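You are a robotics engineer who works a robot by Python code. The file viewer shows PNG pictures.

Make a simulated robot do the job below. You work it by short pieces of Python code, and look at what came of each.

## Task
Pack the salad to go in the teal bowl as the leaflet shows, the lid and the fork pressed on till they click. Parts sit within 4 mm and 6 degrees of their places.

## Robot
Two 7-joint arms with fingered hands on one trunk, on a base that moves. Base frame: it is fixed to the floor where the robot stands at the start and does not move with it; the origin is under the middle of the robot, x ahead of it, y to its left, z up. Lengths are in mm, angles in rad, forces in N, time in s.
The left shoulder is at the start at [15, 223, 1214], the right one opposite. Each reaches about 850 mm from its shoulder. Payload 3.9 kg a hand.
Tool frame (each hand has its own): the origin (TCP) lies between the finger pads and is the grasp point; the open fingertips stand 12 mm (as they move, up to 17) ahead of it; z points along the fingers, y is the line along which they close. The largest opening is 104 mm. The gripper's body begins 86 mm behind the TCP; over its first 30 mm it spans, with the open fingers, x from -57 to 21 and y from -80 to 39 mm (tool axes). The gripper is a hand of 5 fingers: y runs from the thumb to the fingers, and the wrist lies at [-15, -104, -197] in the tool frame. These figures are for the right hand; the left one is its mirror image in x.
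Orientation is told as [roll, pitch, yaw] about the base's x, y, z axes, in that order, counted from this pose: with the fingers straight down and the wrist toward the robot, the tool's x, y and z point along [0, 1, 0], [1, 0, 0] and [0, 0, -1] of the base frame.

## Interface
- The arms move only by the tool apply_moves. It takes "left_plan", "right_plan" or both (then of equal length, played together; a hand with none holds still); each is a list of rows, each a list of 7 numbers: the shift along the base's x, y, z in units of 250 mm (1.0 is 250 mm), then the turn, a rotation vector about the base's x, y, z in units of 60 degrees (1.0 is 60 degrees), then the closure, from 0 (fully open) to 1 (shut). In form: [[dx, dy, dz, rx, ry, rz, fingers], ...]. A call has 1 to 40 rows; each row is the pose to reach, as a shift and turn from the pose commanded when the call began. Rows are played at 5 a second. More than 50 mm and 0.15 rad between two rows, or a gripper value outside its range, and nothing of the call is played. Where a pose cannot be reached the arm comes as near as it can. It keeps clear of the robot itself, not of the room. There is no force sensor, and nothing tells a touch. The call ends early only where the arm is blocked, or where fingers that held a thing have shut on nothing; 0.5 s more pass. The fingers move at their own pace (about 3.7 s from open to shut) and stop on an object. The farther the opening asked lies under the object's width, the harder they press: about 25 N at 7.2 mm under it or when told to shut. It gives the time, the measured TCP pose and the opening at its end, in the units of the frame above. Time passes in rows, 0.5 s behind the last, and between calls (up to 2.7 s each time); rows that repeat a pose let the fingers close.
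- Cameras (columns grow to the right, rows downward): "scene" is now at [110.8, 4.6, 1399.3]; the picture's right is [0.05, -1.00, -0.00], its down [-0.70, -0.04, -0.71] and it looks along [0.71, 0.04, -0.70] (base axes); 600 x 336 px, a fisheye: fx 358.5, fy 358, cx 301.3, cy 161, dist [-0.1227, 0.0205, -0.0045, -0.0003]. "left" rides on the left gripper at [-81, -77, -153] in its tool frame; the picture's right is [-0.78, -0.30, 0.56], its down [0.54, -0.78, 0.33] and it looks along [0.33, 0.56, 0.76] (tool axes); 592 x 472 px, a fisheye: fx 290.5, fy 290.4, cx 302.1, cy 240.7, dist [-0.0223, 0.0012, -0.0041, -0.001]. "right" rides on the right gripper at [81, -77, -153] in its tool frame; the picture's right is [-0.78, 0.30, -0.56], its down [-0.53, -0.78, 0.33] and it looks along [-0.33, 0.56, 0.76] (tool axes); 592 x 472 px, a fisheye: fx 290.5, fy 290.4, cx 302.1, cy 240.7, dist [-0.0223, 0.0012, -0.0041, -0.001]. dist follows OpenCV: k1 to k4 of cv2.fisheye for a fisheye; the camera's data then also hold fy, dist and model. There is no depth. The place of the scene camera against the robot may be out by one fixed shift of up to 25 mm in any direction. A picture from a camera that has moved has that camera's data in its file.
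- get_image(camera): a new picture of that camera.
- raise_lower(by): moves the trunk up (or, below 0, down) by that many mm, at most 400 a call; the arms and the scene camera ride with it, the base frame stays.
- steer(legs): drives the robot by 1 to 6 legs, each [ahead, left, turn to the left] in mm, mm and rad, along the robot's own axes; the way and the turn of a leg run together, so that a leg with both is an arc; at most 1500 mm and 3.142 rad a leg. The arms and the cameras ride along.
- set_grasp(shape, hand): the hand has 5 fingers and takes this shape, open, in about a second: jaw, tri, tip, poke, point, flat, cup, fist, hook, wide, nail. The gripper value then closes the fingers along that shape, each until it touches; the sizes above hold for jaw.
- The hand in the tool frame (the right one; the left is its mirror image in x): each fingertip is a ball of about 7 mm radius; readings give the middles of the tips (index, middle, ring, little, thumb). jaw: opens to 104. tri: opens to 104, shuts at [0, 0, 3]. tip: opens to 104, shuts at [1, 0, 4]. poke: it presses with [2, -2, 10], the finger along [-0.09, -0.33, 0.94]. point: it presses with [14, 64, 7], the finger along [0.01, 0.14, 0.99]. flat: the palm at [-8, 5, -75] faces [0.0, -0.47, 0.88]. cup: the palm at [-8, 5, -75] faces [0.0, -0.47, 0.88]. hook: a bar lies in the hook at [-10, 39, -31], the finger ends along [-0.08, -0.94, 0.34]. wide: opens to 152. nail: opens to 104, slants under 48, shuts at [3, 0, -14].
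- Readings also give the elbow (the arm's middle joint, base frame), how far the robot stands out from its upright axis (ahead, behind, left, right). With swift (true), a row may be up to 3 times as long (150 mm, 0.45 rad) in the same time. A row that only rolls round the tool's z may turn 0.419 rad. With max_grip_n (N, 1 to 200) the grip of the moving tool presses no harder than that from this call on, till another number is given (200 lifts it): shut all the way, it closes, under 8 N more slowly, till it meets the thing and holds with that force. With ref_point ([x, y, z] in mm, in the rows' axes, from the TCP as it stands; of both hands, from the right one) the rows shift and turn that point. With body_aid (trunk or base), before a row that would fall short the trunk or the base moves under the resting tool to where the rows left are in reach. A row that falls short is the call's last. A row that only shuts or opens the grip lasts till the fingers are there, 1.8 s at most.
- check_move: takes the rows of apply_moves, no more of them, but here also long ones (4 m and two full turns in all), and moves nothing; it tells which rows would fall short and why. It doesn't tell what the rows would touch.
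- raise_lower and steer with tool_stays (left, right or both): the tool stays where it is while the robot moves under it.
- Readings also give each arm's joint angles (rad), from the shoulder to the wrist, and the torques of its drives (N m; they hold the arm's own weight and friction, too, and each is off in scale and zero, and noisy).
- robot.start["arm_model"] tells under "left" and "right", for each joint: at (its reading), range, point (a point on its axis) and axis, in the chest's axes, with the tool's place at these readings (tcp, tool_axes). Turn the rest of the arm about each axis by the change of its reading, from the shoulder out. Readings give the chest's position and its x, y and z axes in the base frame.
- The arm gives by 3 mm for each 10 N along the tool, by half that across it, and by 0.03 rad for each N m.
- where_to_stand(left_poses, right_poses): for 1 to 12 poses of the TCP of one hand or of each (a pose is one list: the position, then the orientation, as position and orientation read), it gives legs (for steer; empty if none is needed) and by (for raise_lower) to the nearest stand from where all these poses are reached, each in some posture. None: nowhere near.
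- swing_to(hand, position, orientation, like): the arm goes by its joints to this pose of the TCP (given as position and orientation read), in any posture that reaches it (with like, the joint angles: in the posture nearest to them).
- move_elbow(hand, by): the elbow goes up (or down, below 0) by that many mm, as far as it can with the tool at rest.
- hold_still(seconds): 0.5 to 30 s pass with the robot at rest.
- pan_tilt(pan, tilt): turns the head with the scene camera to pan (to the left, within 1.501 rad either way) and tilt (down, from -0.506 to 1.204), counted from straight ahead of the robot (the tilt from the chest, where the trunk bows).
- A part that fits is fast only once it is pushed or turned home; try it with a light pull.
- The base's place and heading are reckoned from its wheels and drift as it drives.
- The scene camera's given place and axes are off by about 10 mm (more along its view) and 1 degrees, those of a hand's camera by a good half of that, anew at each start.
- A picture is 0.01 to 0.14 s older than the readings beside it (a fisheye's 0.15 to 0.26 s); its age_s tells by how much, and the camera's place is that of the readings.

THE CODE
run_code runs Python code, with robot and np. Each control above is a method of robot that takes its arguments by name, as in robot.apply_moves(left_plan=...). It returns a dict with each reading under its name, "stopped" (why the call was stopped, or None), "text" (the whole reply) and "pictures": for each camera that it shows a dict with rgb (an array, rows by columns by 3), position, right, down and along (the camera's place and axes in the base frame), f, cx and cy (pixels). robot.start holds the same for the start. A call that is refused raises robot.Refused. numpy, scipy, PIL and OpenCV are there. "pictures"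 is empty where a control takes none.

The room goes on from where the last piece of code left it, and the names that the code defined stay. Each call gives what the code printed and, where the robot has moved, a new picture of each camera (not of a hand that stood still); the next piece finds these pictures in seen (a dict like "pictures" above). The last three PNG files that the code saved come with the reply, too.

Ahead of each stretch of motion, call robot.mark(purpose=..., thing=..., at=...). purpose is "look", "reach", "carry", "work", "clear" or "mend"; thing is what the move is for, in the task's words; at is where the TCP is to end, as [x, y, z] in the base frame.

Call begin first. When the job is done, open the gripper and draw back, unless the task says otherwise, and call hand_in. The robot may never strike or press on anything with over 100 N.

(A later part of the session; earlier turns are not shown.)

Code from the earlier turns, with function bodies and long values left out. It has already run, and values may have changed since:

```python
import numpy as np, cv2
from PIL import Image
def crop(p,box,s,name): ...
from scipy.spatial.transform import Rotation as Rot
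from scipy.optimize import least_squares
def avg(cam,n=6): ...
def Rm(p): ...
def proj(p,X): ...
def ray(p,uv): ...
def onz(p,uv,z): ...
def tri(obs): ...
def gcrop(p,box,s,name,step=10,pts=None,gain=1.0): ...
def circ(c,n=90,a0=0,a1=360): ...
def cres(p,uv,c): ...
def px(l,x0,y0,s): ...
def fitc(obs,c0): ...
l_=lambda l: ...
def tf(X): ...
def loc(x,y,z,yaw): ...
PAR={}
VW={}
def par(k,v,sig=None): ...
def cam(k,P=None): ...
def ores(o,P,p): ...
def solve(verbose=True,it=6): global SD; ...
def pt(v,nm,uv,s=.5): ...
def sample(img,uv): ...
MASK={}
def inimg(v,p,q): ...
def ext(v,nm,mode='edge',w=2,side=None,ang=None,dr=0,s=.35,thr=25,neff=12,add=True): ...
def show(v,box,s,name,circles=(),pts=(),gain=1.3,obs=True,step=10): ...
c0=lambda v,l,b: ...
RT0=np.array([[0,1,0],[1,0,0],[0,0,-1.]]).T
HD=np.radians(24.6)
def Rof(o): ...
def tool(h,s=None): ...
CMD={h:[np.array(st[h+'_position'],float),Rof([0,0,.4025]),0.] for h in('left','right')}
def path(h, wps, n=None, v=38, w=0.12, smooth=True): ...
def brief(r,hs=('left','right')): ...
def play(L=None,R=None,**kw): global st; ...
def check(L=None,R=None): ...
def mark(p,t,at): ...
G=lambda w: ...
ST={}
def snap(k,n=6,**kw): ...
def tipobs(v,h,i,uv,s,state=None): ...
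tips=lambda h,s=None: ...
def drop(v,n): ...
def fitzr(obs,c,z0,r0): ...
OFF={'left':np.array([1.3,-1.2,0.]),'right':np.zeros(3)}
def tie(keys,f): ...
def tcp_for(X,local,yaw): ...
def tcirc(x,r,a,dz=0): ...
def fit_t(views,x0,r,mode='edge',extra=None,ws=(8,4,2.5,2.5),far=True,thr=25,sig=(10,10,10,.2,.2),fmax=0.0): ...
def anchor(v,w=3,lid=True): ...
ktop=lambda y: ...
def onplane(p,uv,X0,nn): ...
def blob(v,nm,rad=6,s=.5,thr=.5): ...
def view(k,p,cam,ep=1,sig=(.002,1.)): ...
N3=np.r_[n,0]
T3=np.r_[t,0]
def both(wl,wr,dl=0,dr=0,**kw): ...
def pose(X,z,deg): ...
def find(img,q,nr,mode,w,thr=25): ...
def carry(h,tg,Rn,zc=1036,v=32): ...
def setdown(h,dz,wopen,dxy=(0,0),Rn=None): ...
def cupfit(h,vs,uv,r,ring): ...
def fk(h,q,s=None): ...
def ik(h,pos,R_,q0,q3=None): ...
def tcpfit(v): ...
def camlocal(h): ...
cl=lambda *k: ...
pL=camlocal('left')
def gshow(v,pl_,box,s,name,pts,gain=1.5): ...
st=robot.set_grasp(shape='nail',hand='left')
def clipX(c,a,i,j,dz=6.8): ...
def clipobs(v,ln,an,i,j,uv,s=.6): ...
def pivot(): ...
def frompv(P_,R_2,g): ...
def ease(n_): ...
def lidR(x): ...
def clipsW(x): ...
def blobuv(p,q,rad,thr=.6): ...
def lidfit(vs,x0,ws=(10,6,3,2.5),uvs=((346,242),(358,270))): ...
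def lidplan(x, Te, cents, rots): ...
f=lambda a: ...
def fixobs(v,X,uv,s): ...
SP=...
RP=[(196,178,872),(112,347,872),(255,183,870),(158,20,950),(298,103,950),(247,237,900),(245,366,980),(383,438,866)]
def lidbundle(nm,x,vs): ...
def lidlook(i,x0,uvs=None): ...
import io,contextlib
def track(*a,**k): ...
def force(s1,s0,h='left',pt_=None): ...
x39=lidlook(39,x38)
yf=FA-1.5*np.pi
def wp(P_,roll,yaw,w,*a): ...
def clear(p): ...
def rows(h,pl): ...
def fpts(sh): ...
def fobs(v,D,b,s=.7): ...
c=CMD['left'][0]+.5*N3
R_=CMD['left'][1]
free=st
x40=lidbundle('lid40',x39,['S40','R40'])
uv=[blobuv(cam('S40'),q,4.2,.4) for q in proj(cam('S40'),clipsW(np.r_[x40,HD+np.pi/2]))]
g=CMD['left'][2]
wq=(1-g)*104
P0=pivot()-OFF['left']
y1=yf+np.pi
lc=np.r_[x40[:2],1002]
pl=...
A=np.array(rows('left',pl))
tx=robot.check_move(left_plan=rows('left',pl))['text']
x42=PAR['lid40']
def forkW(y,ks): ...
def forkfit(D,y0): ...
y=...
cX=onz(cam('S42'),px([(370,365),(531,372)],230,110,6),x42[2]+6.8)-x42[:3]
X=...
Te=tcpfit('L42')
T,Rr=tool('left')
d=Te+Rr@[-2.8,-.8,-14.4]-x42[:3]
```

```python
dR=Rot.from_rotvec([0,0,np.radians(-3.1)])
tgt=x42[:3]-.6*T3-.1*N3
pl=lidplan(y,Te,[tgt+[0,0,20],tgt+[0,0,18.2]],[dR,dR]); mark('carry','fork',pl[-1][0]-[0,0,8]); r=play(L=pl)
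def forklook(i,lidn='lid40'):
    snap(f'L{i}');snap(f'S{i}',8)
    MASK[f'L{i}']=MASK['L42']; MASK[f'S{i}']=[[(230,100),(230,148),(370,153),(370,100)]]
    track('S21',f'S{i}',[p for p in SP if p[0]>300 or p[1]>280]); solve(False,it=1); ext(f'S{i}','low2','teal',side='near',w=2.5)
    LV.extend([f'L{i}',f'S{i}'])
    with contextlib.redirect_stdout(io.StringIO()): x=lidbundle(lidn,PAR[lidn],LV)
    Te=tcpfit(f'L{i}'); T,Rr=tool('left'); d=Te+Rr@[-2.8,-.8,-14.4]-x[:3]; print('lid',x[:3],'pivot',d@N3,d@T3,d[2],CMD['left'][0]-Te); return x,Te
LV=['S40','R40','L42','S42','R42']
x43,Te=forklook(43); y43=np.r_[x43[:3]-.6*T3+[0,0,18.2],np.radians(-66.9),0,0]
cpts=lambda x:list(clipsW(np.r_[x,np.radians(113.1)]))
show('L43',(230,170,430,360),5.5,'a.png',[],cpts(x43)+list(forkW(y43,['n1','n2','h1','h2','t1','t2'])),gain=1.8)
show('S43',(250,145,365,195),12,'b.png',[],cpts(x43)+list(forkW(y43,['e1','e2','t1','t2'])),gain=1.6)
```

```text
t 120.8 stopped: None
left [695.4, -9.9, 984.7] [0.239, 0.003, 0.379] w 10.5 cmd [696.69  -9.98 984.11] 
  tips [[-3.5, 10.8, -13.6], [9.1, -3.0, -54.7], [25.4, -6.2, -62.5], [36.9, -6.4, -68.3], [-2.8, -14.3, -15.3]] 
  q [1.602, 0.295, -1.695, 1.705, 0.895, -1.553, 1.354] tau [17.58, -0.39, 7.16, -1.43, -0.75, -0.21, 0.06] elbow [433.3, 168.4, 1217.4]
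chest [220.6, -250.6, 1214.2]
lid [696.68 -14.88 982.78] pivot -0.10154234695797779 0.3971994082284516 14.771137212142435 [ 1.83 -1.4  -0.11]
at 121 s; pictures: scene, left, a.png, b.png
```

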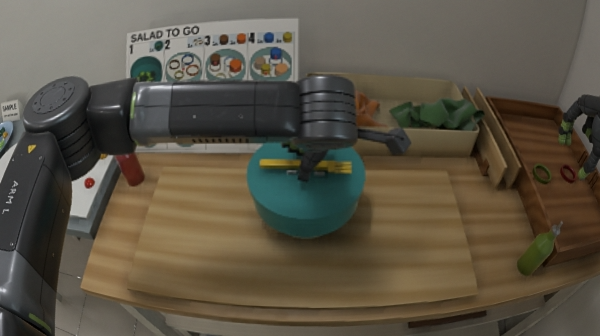

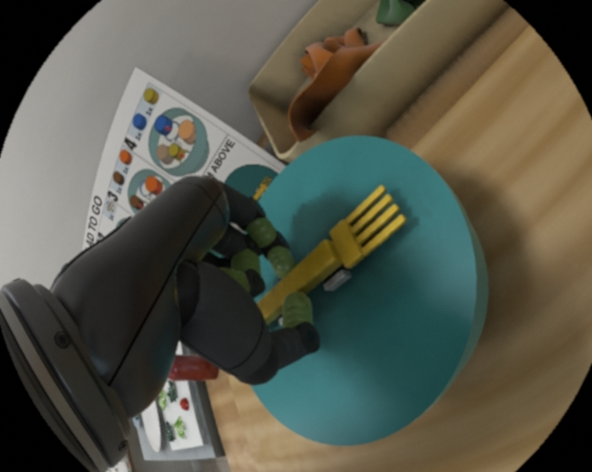

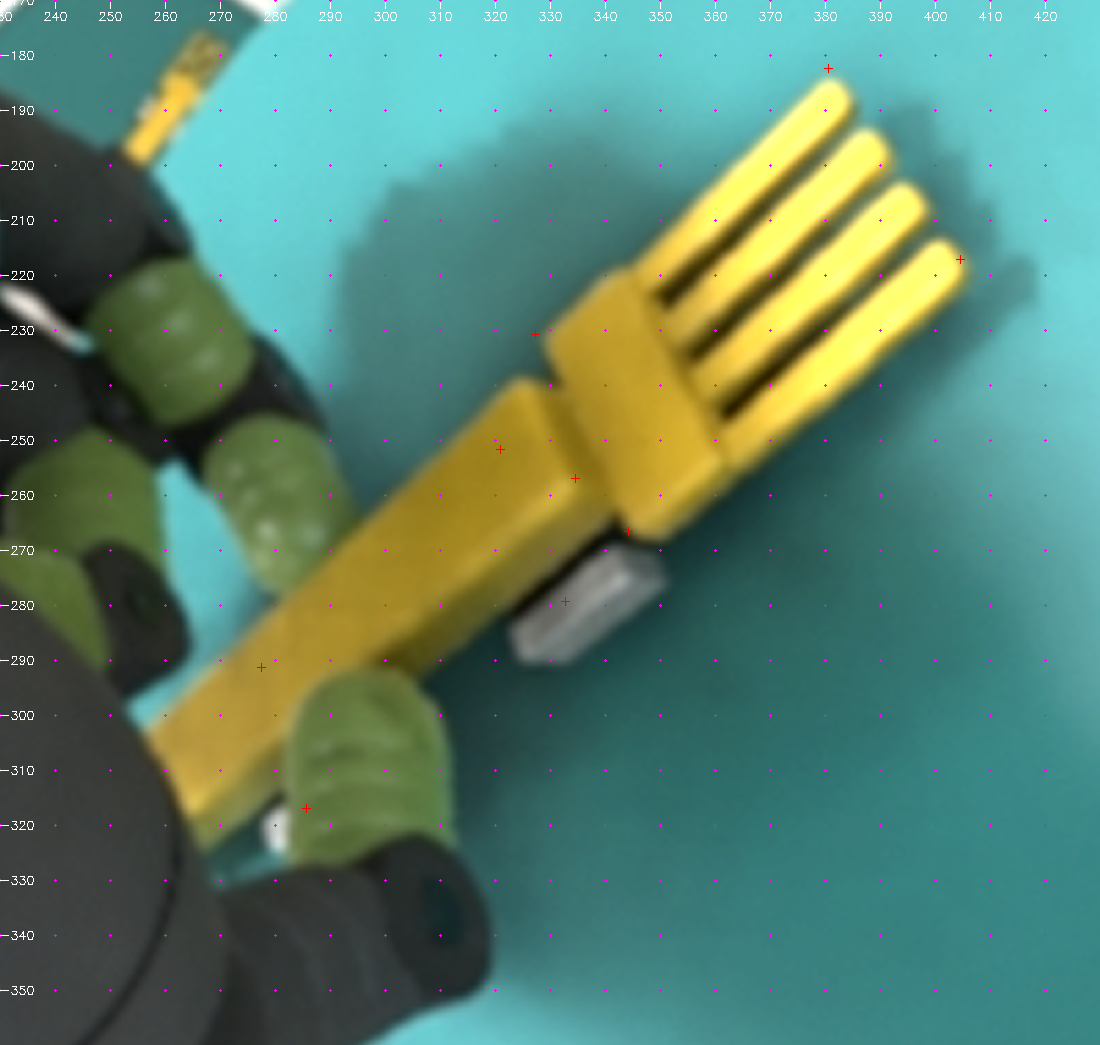

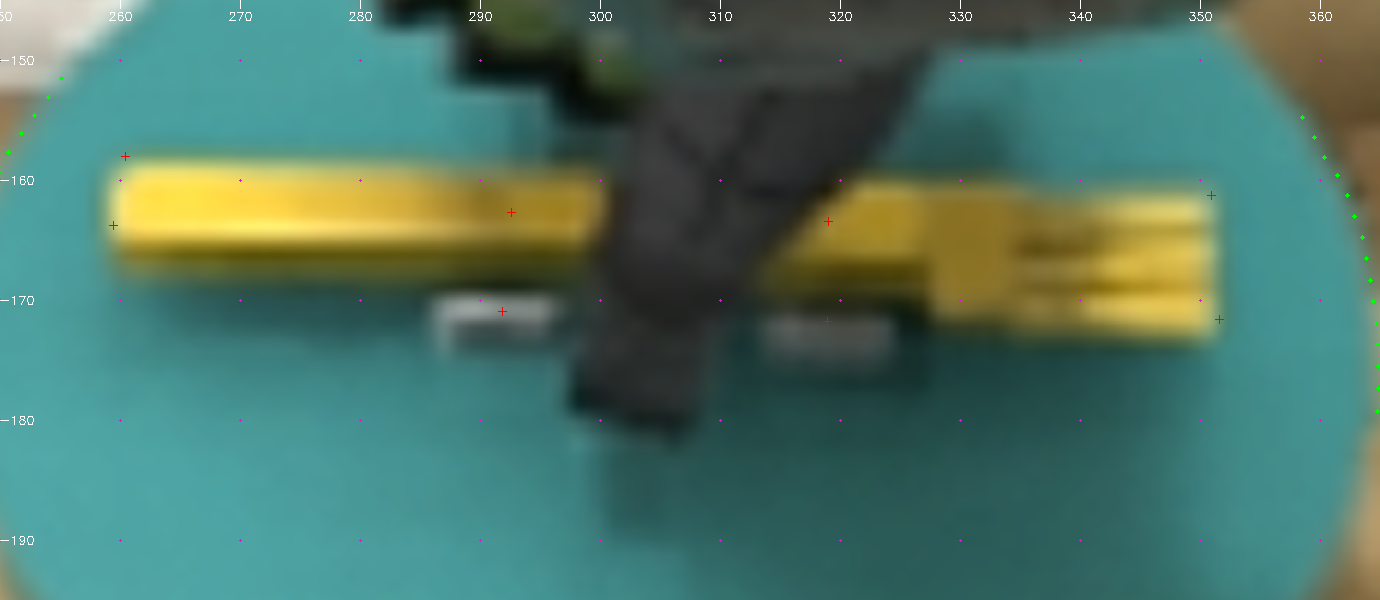

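```python
free=st; c43=CMD['left'][0]+.15*N3-.3*T3; R_=CMD['left'][1]; mark('carry','fork',Te-[0,0,7.5])
r=play(L=[(c43-[0,0,dz],R_,g) for dz in(1.5,3.5,5.5,7.5)]); print(force(st,free))
x44,Te=forklook(44); yy=np.r_[x44[:3]-.6*T3+[0,0,10],np.radians(-66.9),0,0]
show('L44',(230,170,430,360),5.5,'a.png',[],cpts(x44)+list(forkW(yy,['n1','n2','h1','h2','t1','t2'])),gain=1.8)
show('S44',(250,145,365,195),12,'b.png',[],cpts(x44)+list(forkW(yy,['e1','e2','t1','t2'])),gain=1.6)
```

```text
t 122.6 stopped: None
left [695.0, -9.0, 975.7] [0.239, 0.001, 0.379] w 10.7 cmd [696.95 -10.19 976.61] 
  tips [[-3.5, 10.8, -13.6], [9.3, -3.5, -56.3], [25.4, -6.2, -62.5], [36.9, -6.4, -68.3], [-2.8, -14.3, -15.3]] 
  q [1.602, 0.291, -1.717, 1.7, 0.892, -1.534, 1.368] tau [16.64, -0.08, 6.24, -1.54, -0.79, 0.04, 0.01] elbow [436.0, 165.3, 1216.9]
chest [219.2, -251.7, 1213.7]
(np.float64(1.1), array([-2.05, -0.2 ,  3.05]))
lid [696.67 -14.95 982.81] pivot 0.39611342062147326 -0.19067050008203157 6.56782330344538 [ 1.38 -1.22  0.56]
at 123 s; pictures: scene, left, a.png, b.png
```

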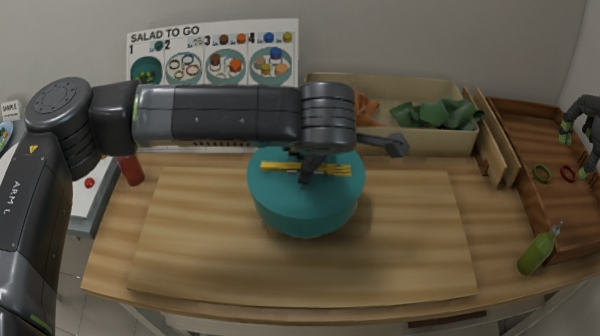

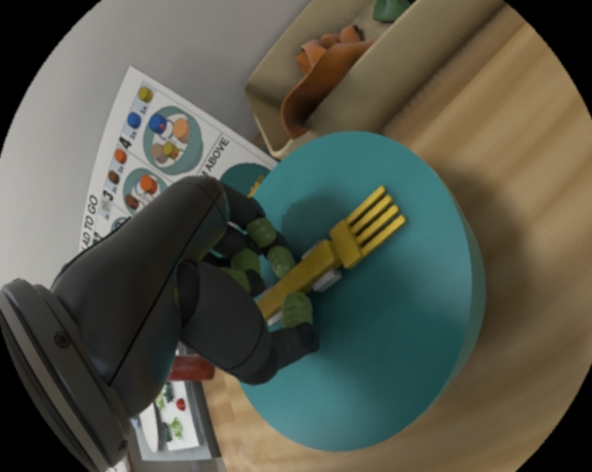

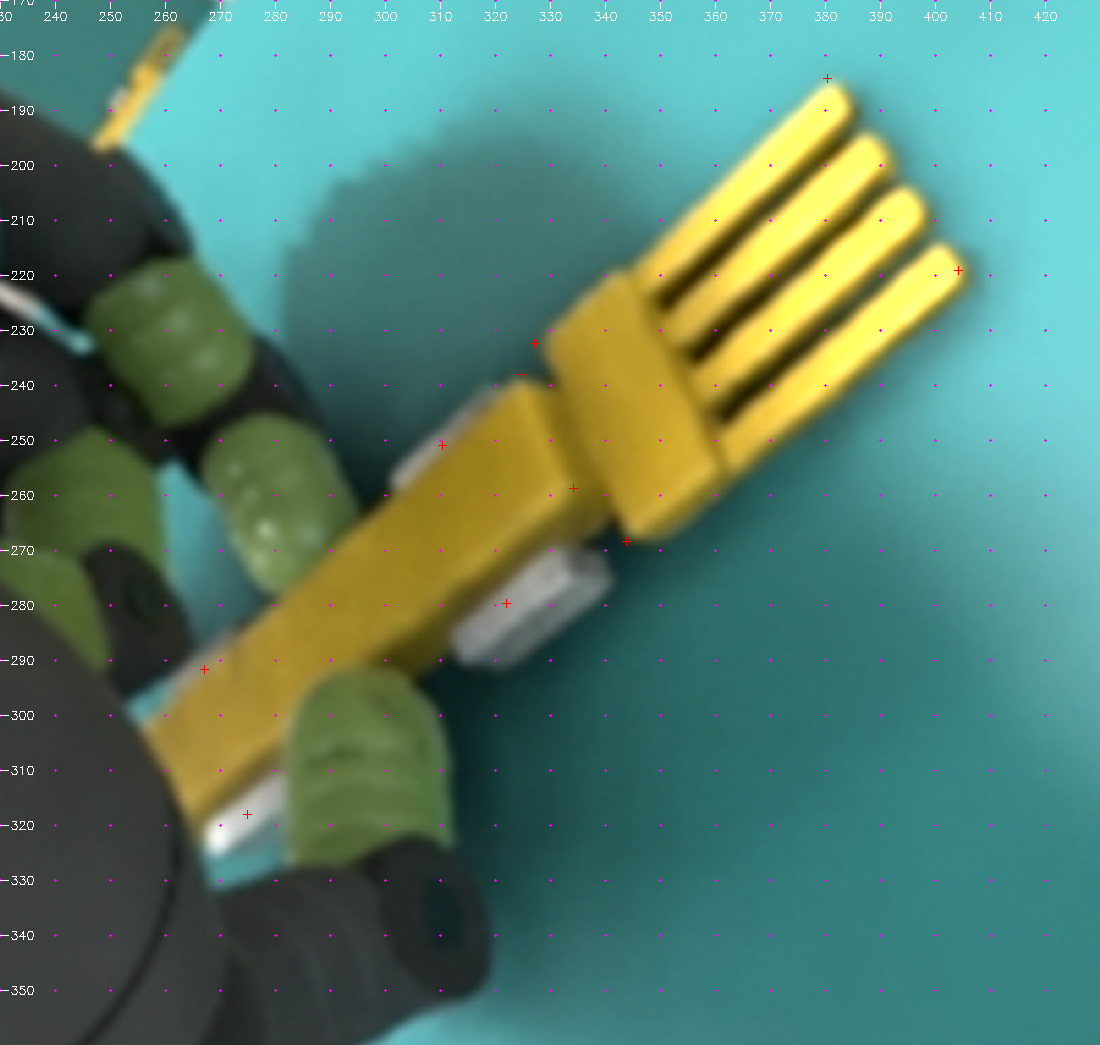

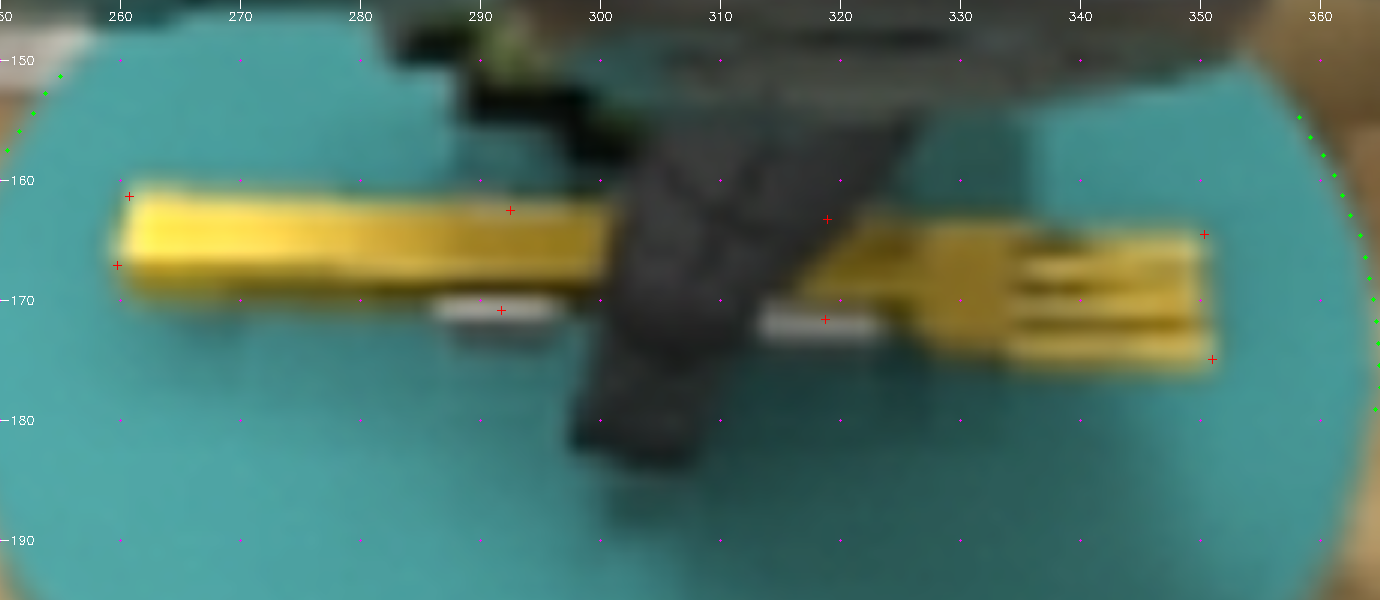

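```python
c44=CMD['left'][0].copy(); mark('work','fork',Te+[0,0,9])
Rr=R_.as_matrix()@RT0; sh=Rr[:,1]*.3
r=play(L=[(c44,R_,G(21)),(c44+[0,0,6],R_,G(21)),(c44+[0,0,13],R_,G(19)),(c44+sh+[0,0,14],R_,G(12)),(c44+sh+[0,0,14],R_,1.)],max_grip_n=15); free=st
x45,Te=forklook(45); yy=np.r_[x45[:3]-.6*T3+[0,0,10],np.radians(-66.9),0,0]
show('L45',(230,170,430,360),5.5,'a.png',[],cpts(x45)+list(forkW(yy,['n1','n2','h1','h2','t1','t2'])),gain=1.8)
show('S45',(250,145,365,195),12,'b.png',[],cpts(x45)+list(forkW(yy,['e1','e2','t1','t2'])),gain=1.6)
T,Rr=tool('left'); d=Te+np.array(st['left_fingertips'])[[0,4]]@Rr.T-x45[:3]; print(d@N3,d@T3,d[:,2])
```

```text
t 125.8 stopped: None
left [695.0, -8.7, 989.5] [0.239, 0.001, 0.379] w 0.0 cmd [697.23 -10.08 990.61] 
  tips [[-3.2, 5.3, -12.9], [9.4, -3.4, -47.5], [24.3, -6.8, -54.5], [35.7, -8.1, -61.0], [-2.2, -7.7, -15.2]] 
  q [1.62, 0.293, -1.698, 1.703, 0.911, -1.552, 1.353] tau [17.56, -0.26, 6.35, -1.72, -0.76, -0.07, -0.02] elbow [430.3, 166.2, 1222.0]
chest [219.7, -250.2, 1213.9]
lid [696.63 -15.   982.83] pivot 1.112262547803662 -0.6580786540807668 19.46108255532988 [ 0.85 -0.94  1.64]
[ 7.2  -5.76] [-1.    0.08] [17.9  20.39]
at 126 s; pictures: scene, left, a.png, b.png
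```

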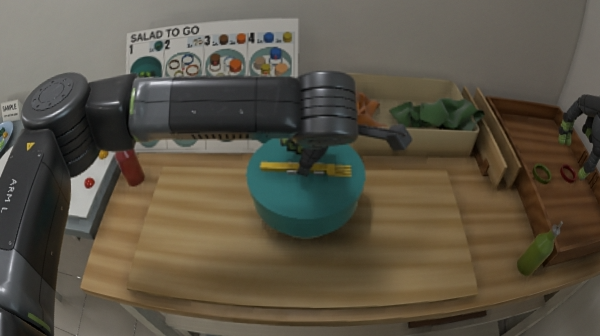

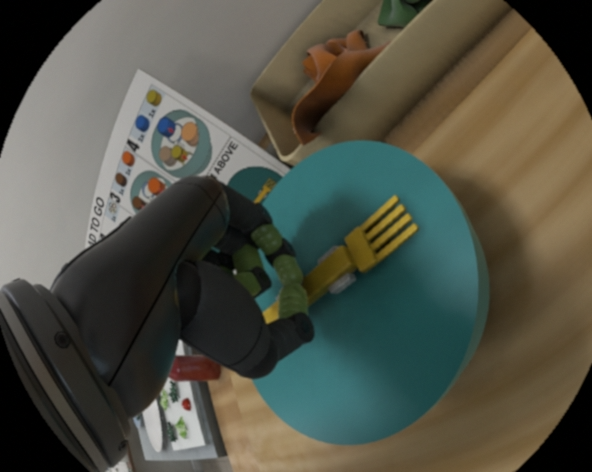

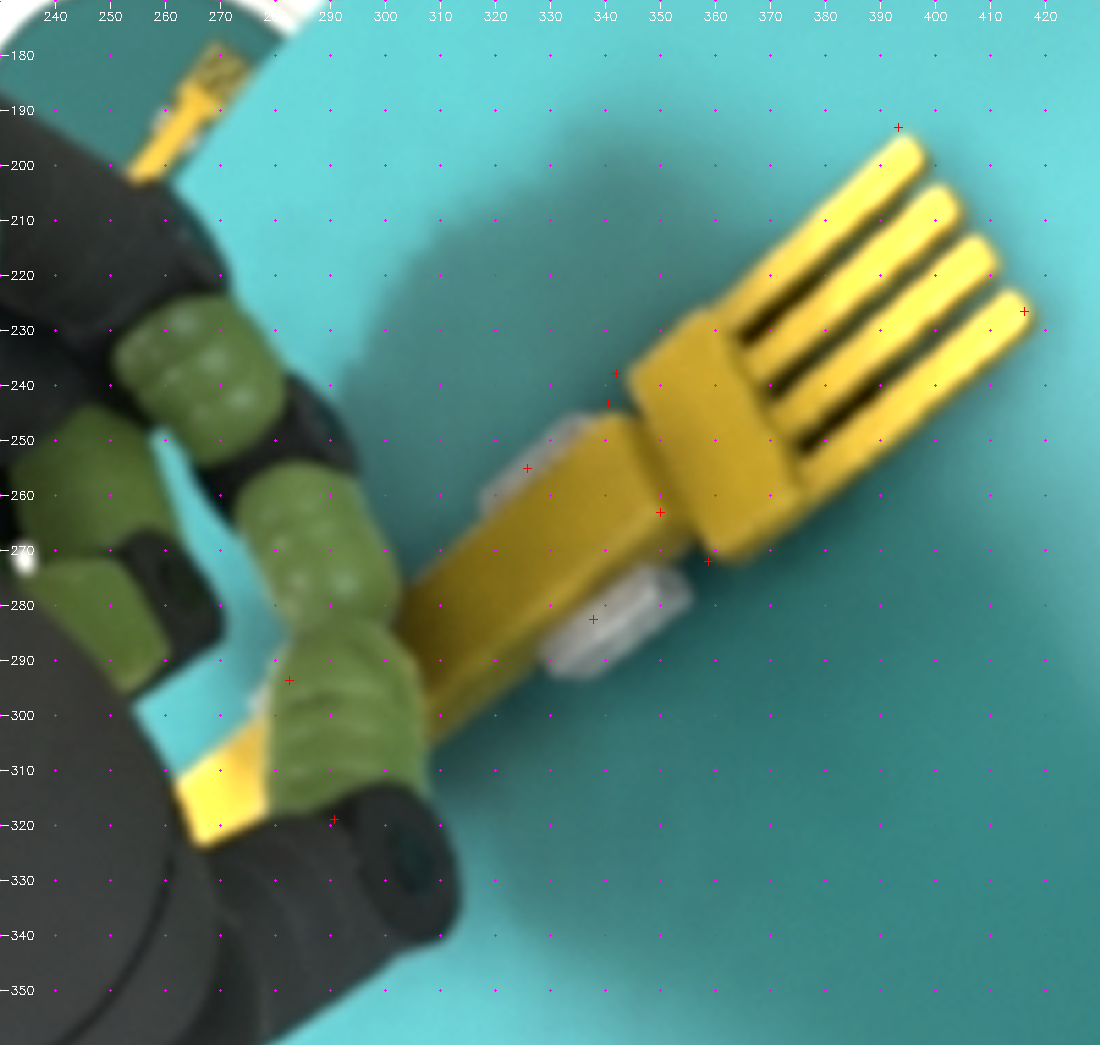

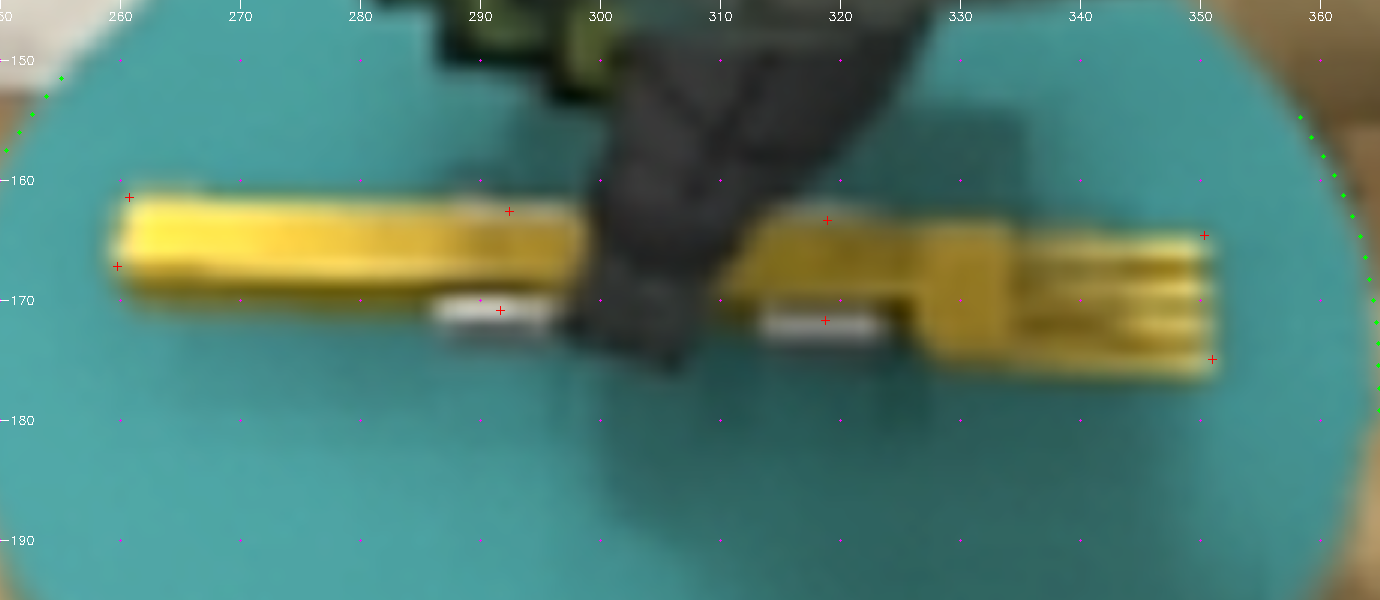

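```python
c45=CMD['left'][0]-1.2*N3; mark('work','fork',Te-[0,0,4])
r=play(L=[(c45-[0,0,dz],R_,1.) for dz in(1.5,4,8,12,16,19,19)]); print(force(st,free))
x46,Te=forklook(46); yy=np.r_[x46[:3]-.6*T3+[0,0,10],np.radians(-66.9),0,0]
show('L46',(230,170,430,360),5.5,'a.png',[],cpts(x46)+list(forkW(yy,['n1','n2','h1','h2','t1','t2'])),gain=1.8)
show('S46',(250,145,365,195),12,'b.png',[],cpts(x46)+list(forkW(yy,['e1','e2','t1','t2'])),gain=1.6)
T,Rr=tool('left'); d=Te+np.array(st['left_fingertips'])[[0,4]]@Rr.T-x46[:3]; print(d@N3,d@T3,d[:,2])
```

```text
t 127.7 stopped: None
left [695.7, -9.9, 985.5] [0.231, -0.018, 0.378] w 0.6 cmd [696.14 -10.58 971.61] 
  tips [[-4.4, 3.9, -16.6], [7.9, -2.6, -57.2], [24.8, -4.2, -65.4], [37.5, -6.2, -69.6], [-1.7, -7.2, -16.9]] 
  q [1.604, 0.295, -1.702, 1.709, 0.878, -1.543, 1.372] tau [5.69, -2.25, -0.27, -0.31, 2.01, 0.76, -0.1] elbow [429.9, 165.9, 1215.5]
chest [217.2, -251.6, 1212.9]
(np.float64(24.2), array([ 0.42,  3.24, 22.36]))
lid [696.63 -14.99 982.82] pivot 0.680502095861777 -0.9111074541622057 15.415512692354582 [ -0.23  -1.03 -13.27]
[ 5.24 -5.73] [-3.21 -0.08] [17.28 17.99]
at 128 s; pictures: scene, left, a.png, b.png
```

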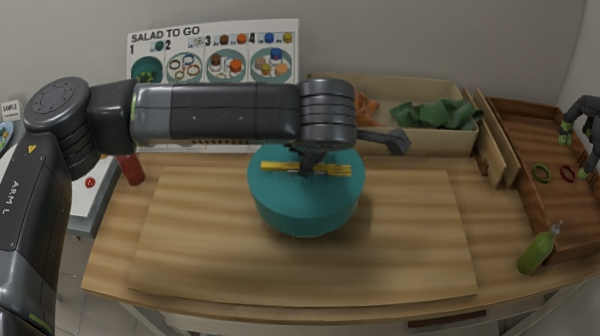

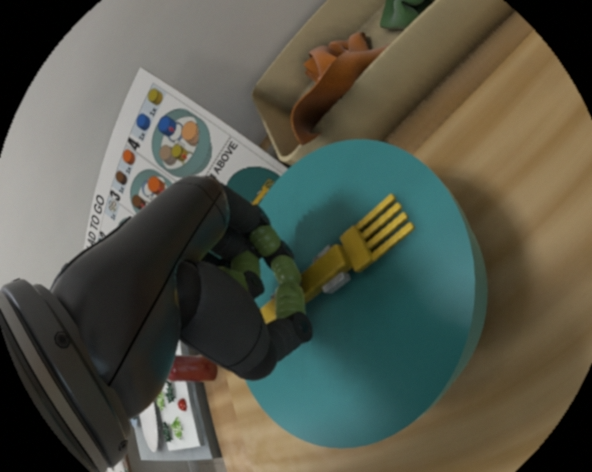

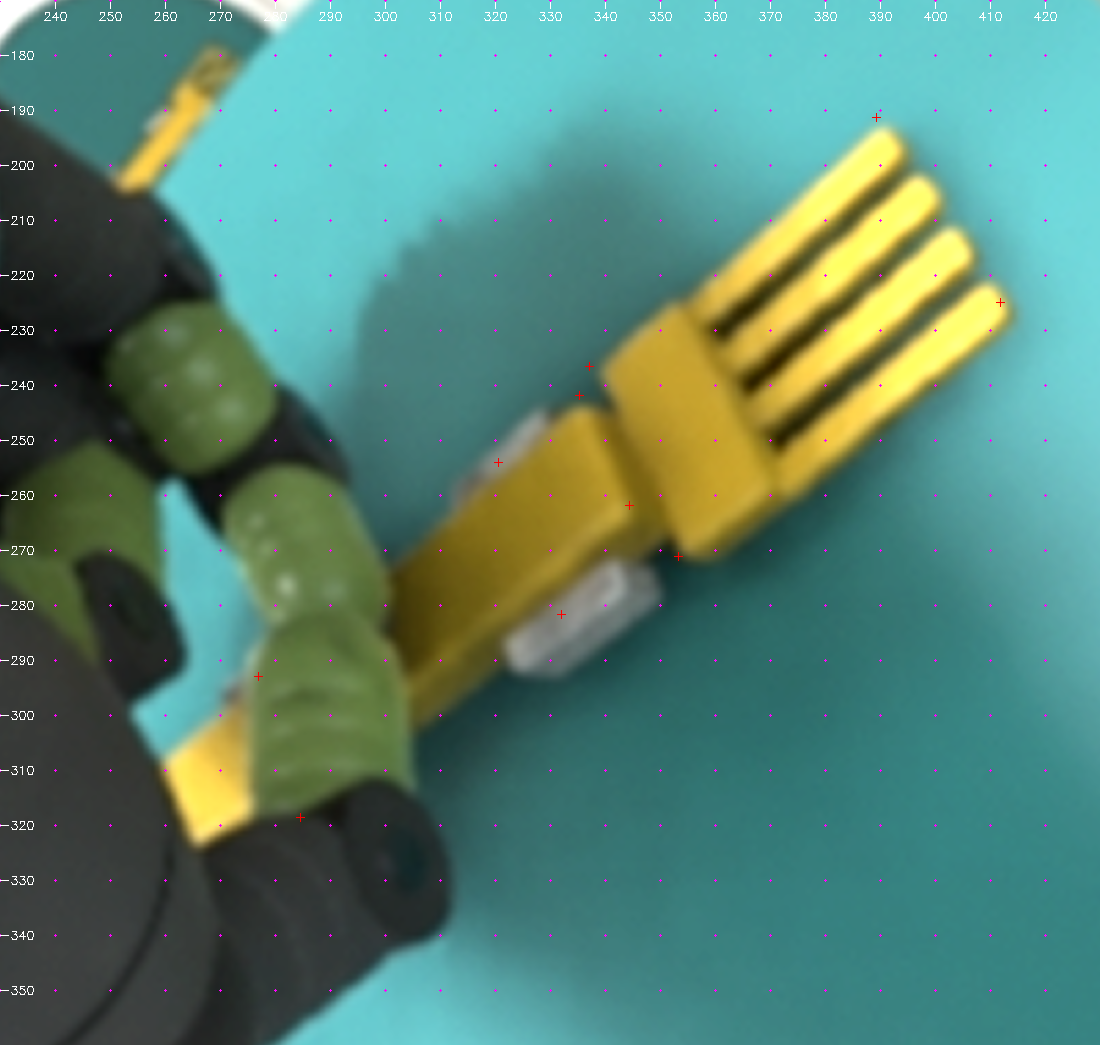

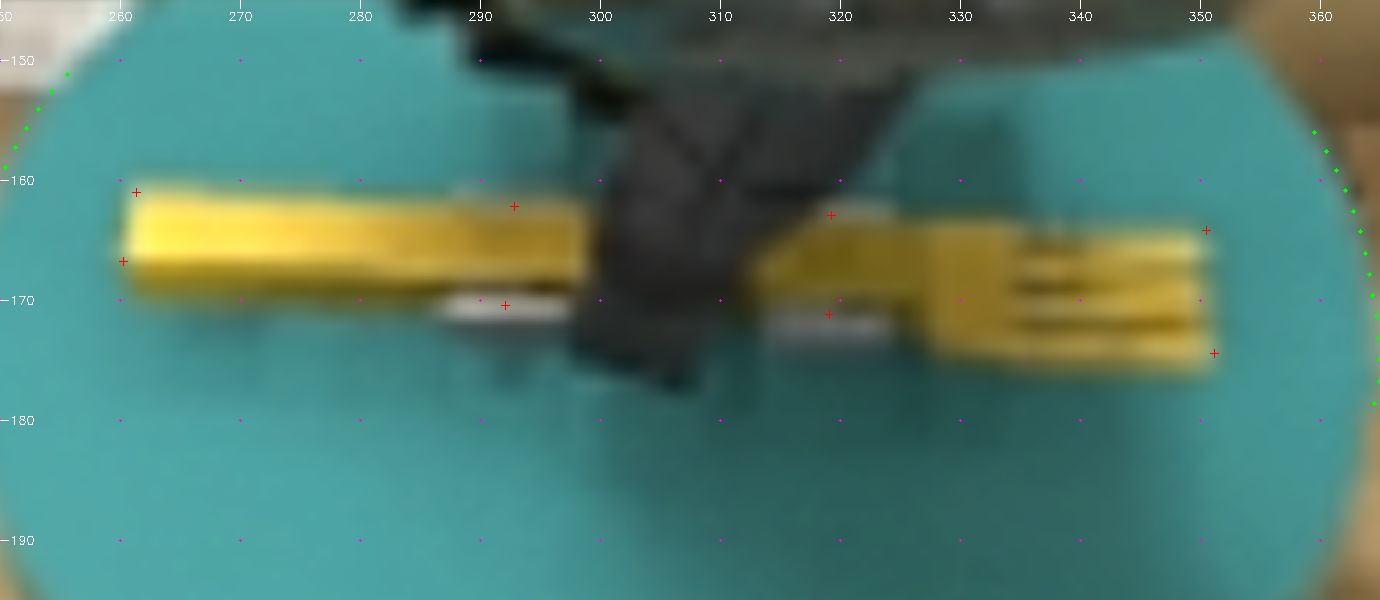

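```python
mark('work','fork',Te-[0,0,8]); cg=c44-.3*N3+[0,0,.3]
r=play(L=[(c45-[0,0,10],R_,1.),(c45-[0,0,2],R_,1.),(c45,R_,G(8)),(cg+[0,0,14],R_,G(22)),(cg+[0,0,14],R_,G(22.1)),(cg+[0,0,8],R_,G(22)),(cg+[0,0,2.5],R_,G(22)),(cg,R_,G(22)),(cg,R_,G(3))],max_grip_n=9); print(force(st,free))
x47,Te=forklook(47)
if 9<st['left_gripper_width']<15:
    r=play(L=[(cg+[0,0,dz],R_,G(3)) for dz in(1.5,3.2)]); print(force(st,free),force(st,ST['L42']),force(st,ST['L43']))
    x48,Te=forklook(48); yy=np.r_[x48[:3]-.6*T3+[0,0,10],np.radians(-66.9),0,0]
    show('L48',(230,170,430,360),5.5,'a.png',[],cpts(x48)+list(forkW(yy,['n1','n2','h1','h2','t1','t2'])),gain=1.8)
    show('L47',(230,170,430,360),5.5,'b.png',[],cpts(x48)+list(forkW(yy,['n1','n2','h1','h2','t1','t2'])),gain=1.8)
```

```text
t 131.8 stopped: None
left [695.6, -8.8, 976.8] [0.242, 0.003, 0.375] w 11.2 cmd [696.68 -10.32 976.91] 
  tips [[-2.7, 10.7, -13.9], [9.1, -4.1, -53.3], [23.5, -6.0, -62.1], [36.3, -6.8, -68.8], [-3.7, -13.6, -15.5]] 
  q [1.6, 0.293, -1.717, 1.703, 0.888, -1.536, 1.368] tau [17.62, -0.8, 6.52, -1.38, -0.52, 0.01, -0.05] elbow [431.3, 166.3, 1218.2]
chest [219.8, -250.9, 1214.6]
(np.float64(1.1), array([ 1.17,  1.06, -0.48]))
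lid [696.61 -15.01 982.9 ] pivot 0.004410543737659306 0.3593486691617077 6.238764485932052 [ 1.77 -1.65  1.08]
t 132.4 stopped: None
left [695.1, -8.4, 977.2] [0.242, 0.005, 0.375] w 11.1 cmd [696.68 -10.32 980.11] 
  tips [[-2.7, 12.0, -14.7], [9.8, -3.7, -56.2], [25.1, -4.8, -63.3], [37.0, -6.1, -68.0], [-3.7, -13.6, -15.5]] 
  q [1.604, 0.295, -1.716, 1.707, 0.894, -1.538, 1.367] tau [19.39, 0.25, 7.45, -1.77, -0.83, -0.45, -0.04] elbow [431.6, 166.6, 1214.1]
chest [220.7, -250.1, 1214.1]
(np.float64(-2.3), array([ 2.36, -0.46, -4.27])) (np.float64(-2.1), array([ 2.27, -0.72, -3.85])) (np.float64(-1.7), array([ 1.26, -0.68, -2.58]))
lid [696.61 -15.05 982.94] pivot 0.2919785901054184 -0.24429761371303838 6.4676700182660625 [ 1.28 -1.18  4.01]
at 132 s; pictures: scene, right, left, a.png, b.png
```

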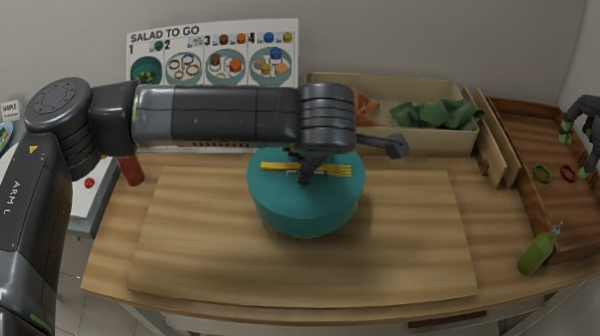

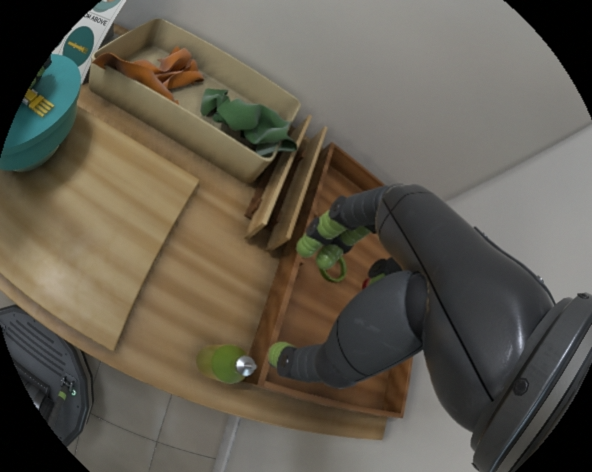

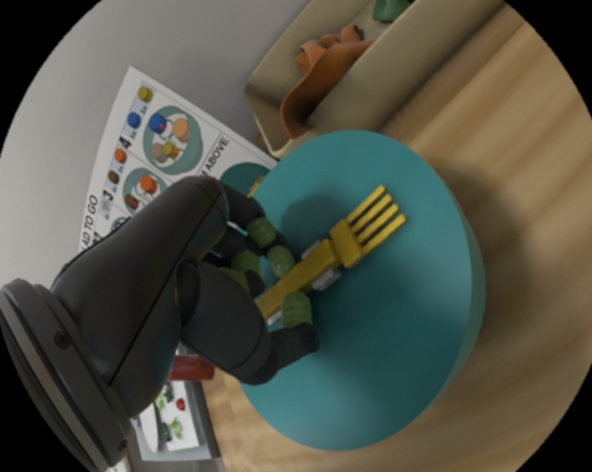

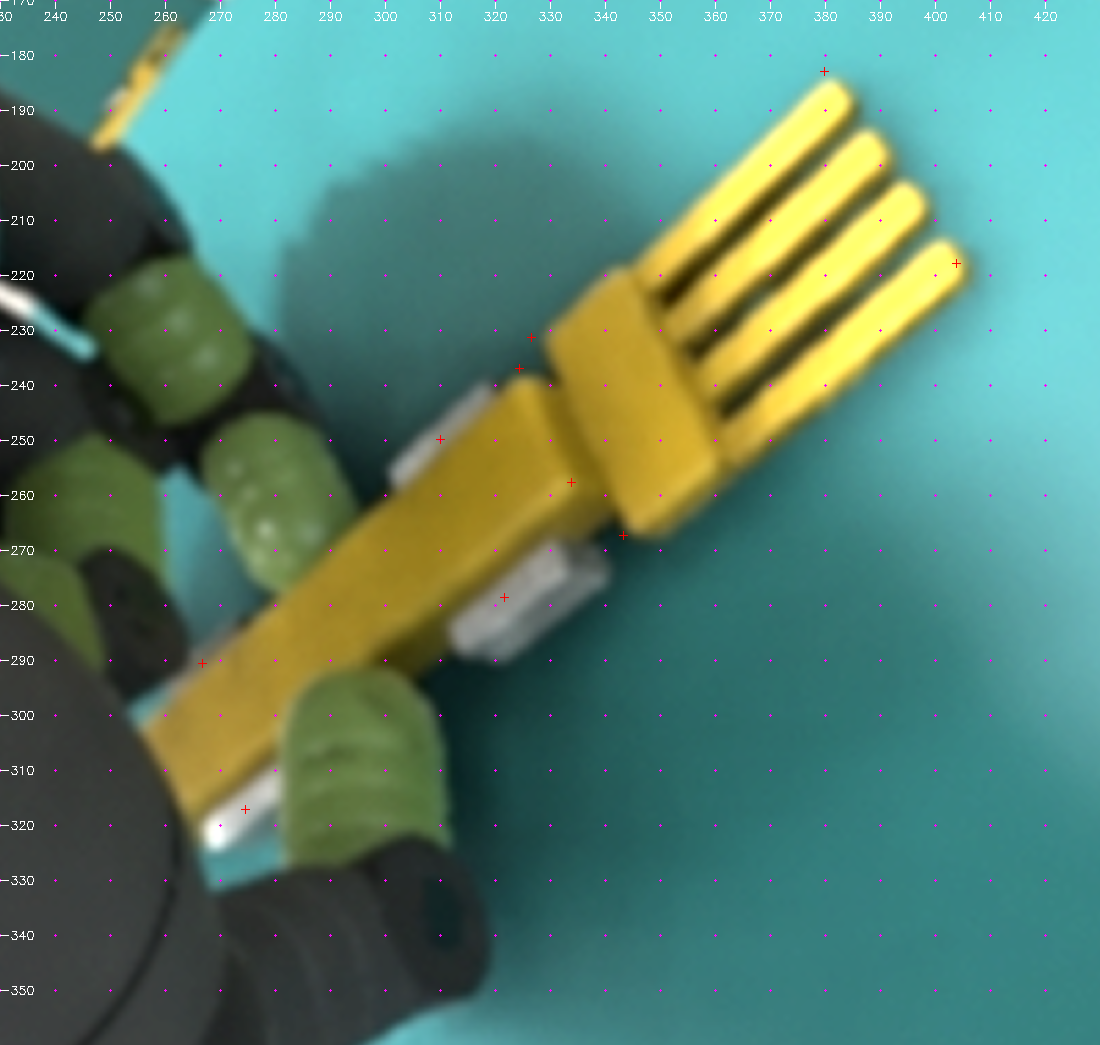

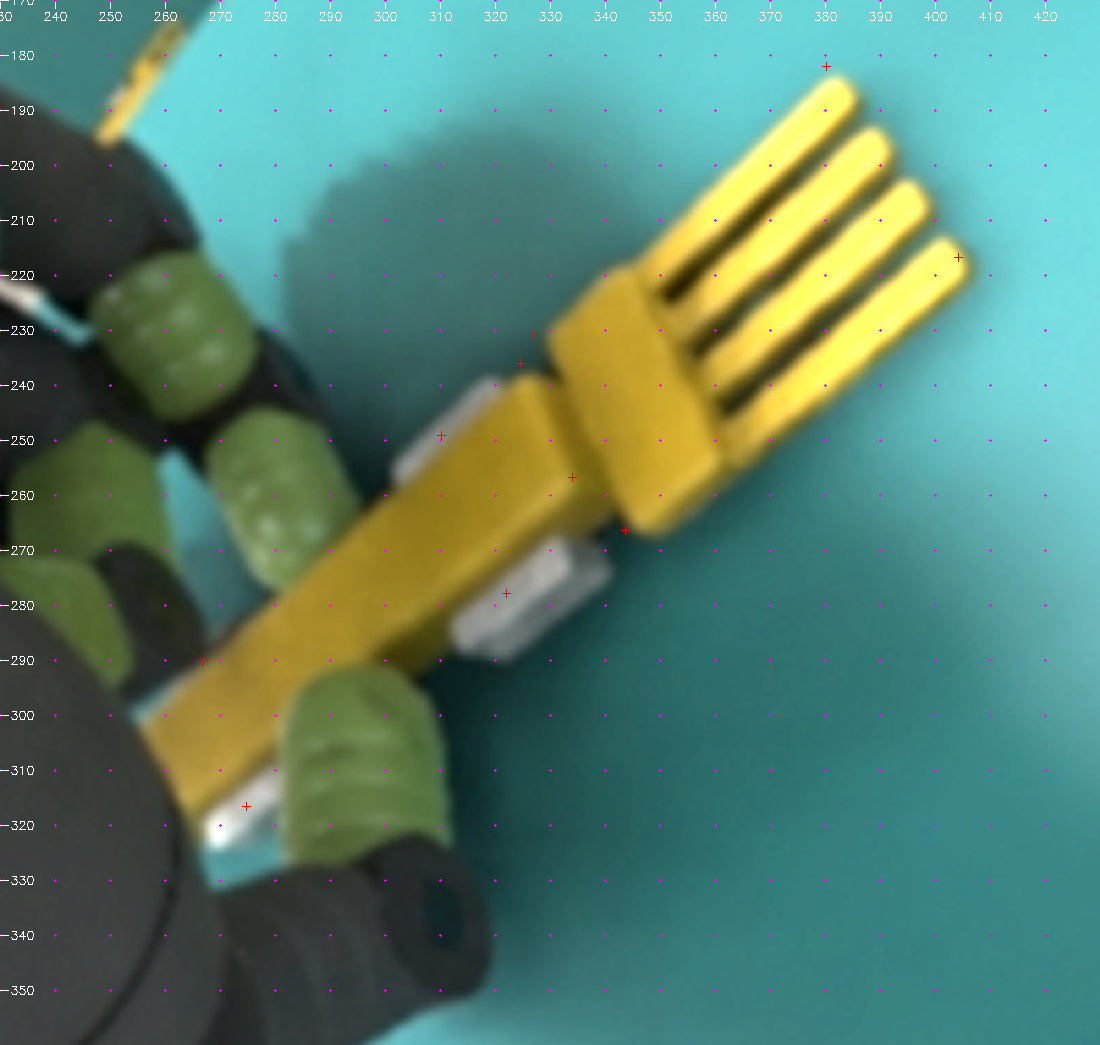

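```python
end=np.array([565,165,1120.]); mark('clear','fork',end)
pl=[(cg+[0,0,1],R_,G(3)),(cg+[0,0,1],R_,G(25))]+path('left',[(cg+[0,0,50],R_,G(30),22),(end,Rof([0,0,-.2]),0.)],v=30,w=.12)
tx=robot.check_move(left_plan=rows('left',pl))['text']; print(len(pl),tx)
if tx.startswith('every'):
    r=play(L=pl,max_grip_n=200)
    snap('L49');snap('S49',8);snap('R49'); MASK['R49']=MASK['R35']
    track('S21','S49',[p for p in SP if p[0]>300 or p[1]>280]); track('R18','R49',RP); solve(False,it=1)
    for v in('S49','R49'): ext(v,'low2','teal',side='near',w=2.5)
    x=lidbundle('lid49',PAR['lid40'],['L49','S49','R49']); ext('L49','low2','teal',side='near',w=2.5); solve(['lid49','low2','lid38','lid37'],it=2); x=PAR['lid49']
    yy=np.r_[x[:3]-.6*T3+[0,0,9.5],np.radians(-66.9),0,0]
    q=proj(cam('L49'),x[:3])[0].astype(int)
    show('L49',(q[0]-90,max(q[1]-80,0),q[0]+90,q[1]+100),5.5,'a.png',[list(x[:3])+[99]],cpts(x)+list(forkW(yy,['e1','e2','n1','n2','t1','t2'])),gain=1.3,obs=False,step=0)
    Image.fromarray(np.vstack([VW['S2']['p']['rgb'],VW['S49']['p']['rgb']])).resize((1200,1344),Image.BICUBIC).save('b.png')
```

```text
14 every row is in reach
left fingertips at the last pose, as now bent (base frame): [[574.0, 161.0, 1134.0], [562.0, 175.0, 1176.0], [563.0, 191.0, 1183.0], [565.0, 203.0, 1188.0], [549.0, 166.0, 1135.0]]
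t 137.0 stopped: None
left [561.4, 167.4, 1117.3] [0.0, -0.002, -0.201] w 97.0 cmd [ 565.  165. 1120.] 
  tips [[0.0, 58.2, 2.7], [9.1, -3.3, -47.2], [25.6, -6.0, -54.5], [36.9, -8.3, -61.9], [0.1, -60.3, 0.9]] 
  q [1.749, 1.173, -1.431, 1.951, 1.611, -1.18, 0.213] tau [11.87, -2.58, 6.71, -2.54, -0.19, 0.84, -0.09] elbow [183.3, 298.0, 1240.0]
chest [218.6, -249.4, 1213.5]
lid49 [696.53 -14.88 982.82  -0.     0.  ] +- [0.33 0.41 0.53 0.   0.  ]
vL49 [-0.61  0.66 -0.02  0.06  0.54  0.07] +- [1.65 1.61 1.85 0.64 0.6  0.66]
vS49 [-0.06 -0.4   0.07 -0.04 -0.07 -0.12] +- [1.16 0.97 0.76 0.65 0.68 0.54]
vR49 [-0.89  1.78 -0.66 -0.32 -0.37 -1.02] +- [1.   1.12 0.84 0.5  0.49 0.42]
offset [0.81 0.64 3.76] tilt [-0.04  0.05] [('L49', 0.01, 0.07), ('L49', -0.0, 0.06), ('S49', -0.02, 0.12), ('S49', -0.0, 0.1), ('R49', 0.02, 0.07), ('R49', 0.02, 0.1)]
lid49 [696.59 -14.97 982.97  -0.     0.  ] +- [0.26 0.27 0.38 0.   0.  ]
low2 [696.58 -15.16 924.12  93.66] +- [0.16 0.18 0.3  0.11]
lid38 [695.95 -15.24 982.25  -0.01  -0.  ] +- [0.33 0.35 0.5  0.   0.  ]
lid37 [695.89 -15.56 983.9   -0.01  -0.  ] +- [0.31 0.35 0.49 0.   0.  ]
at 140 s; pictures: scene, left, a.png, b.png
```

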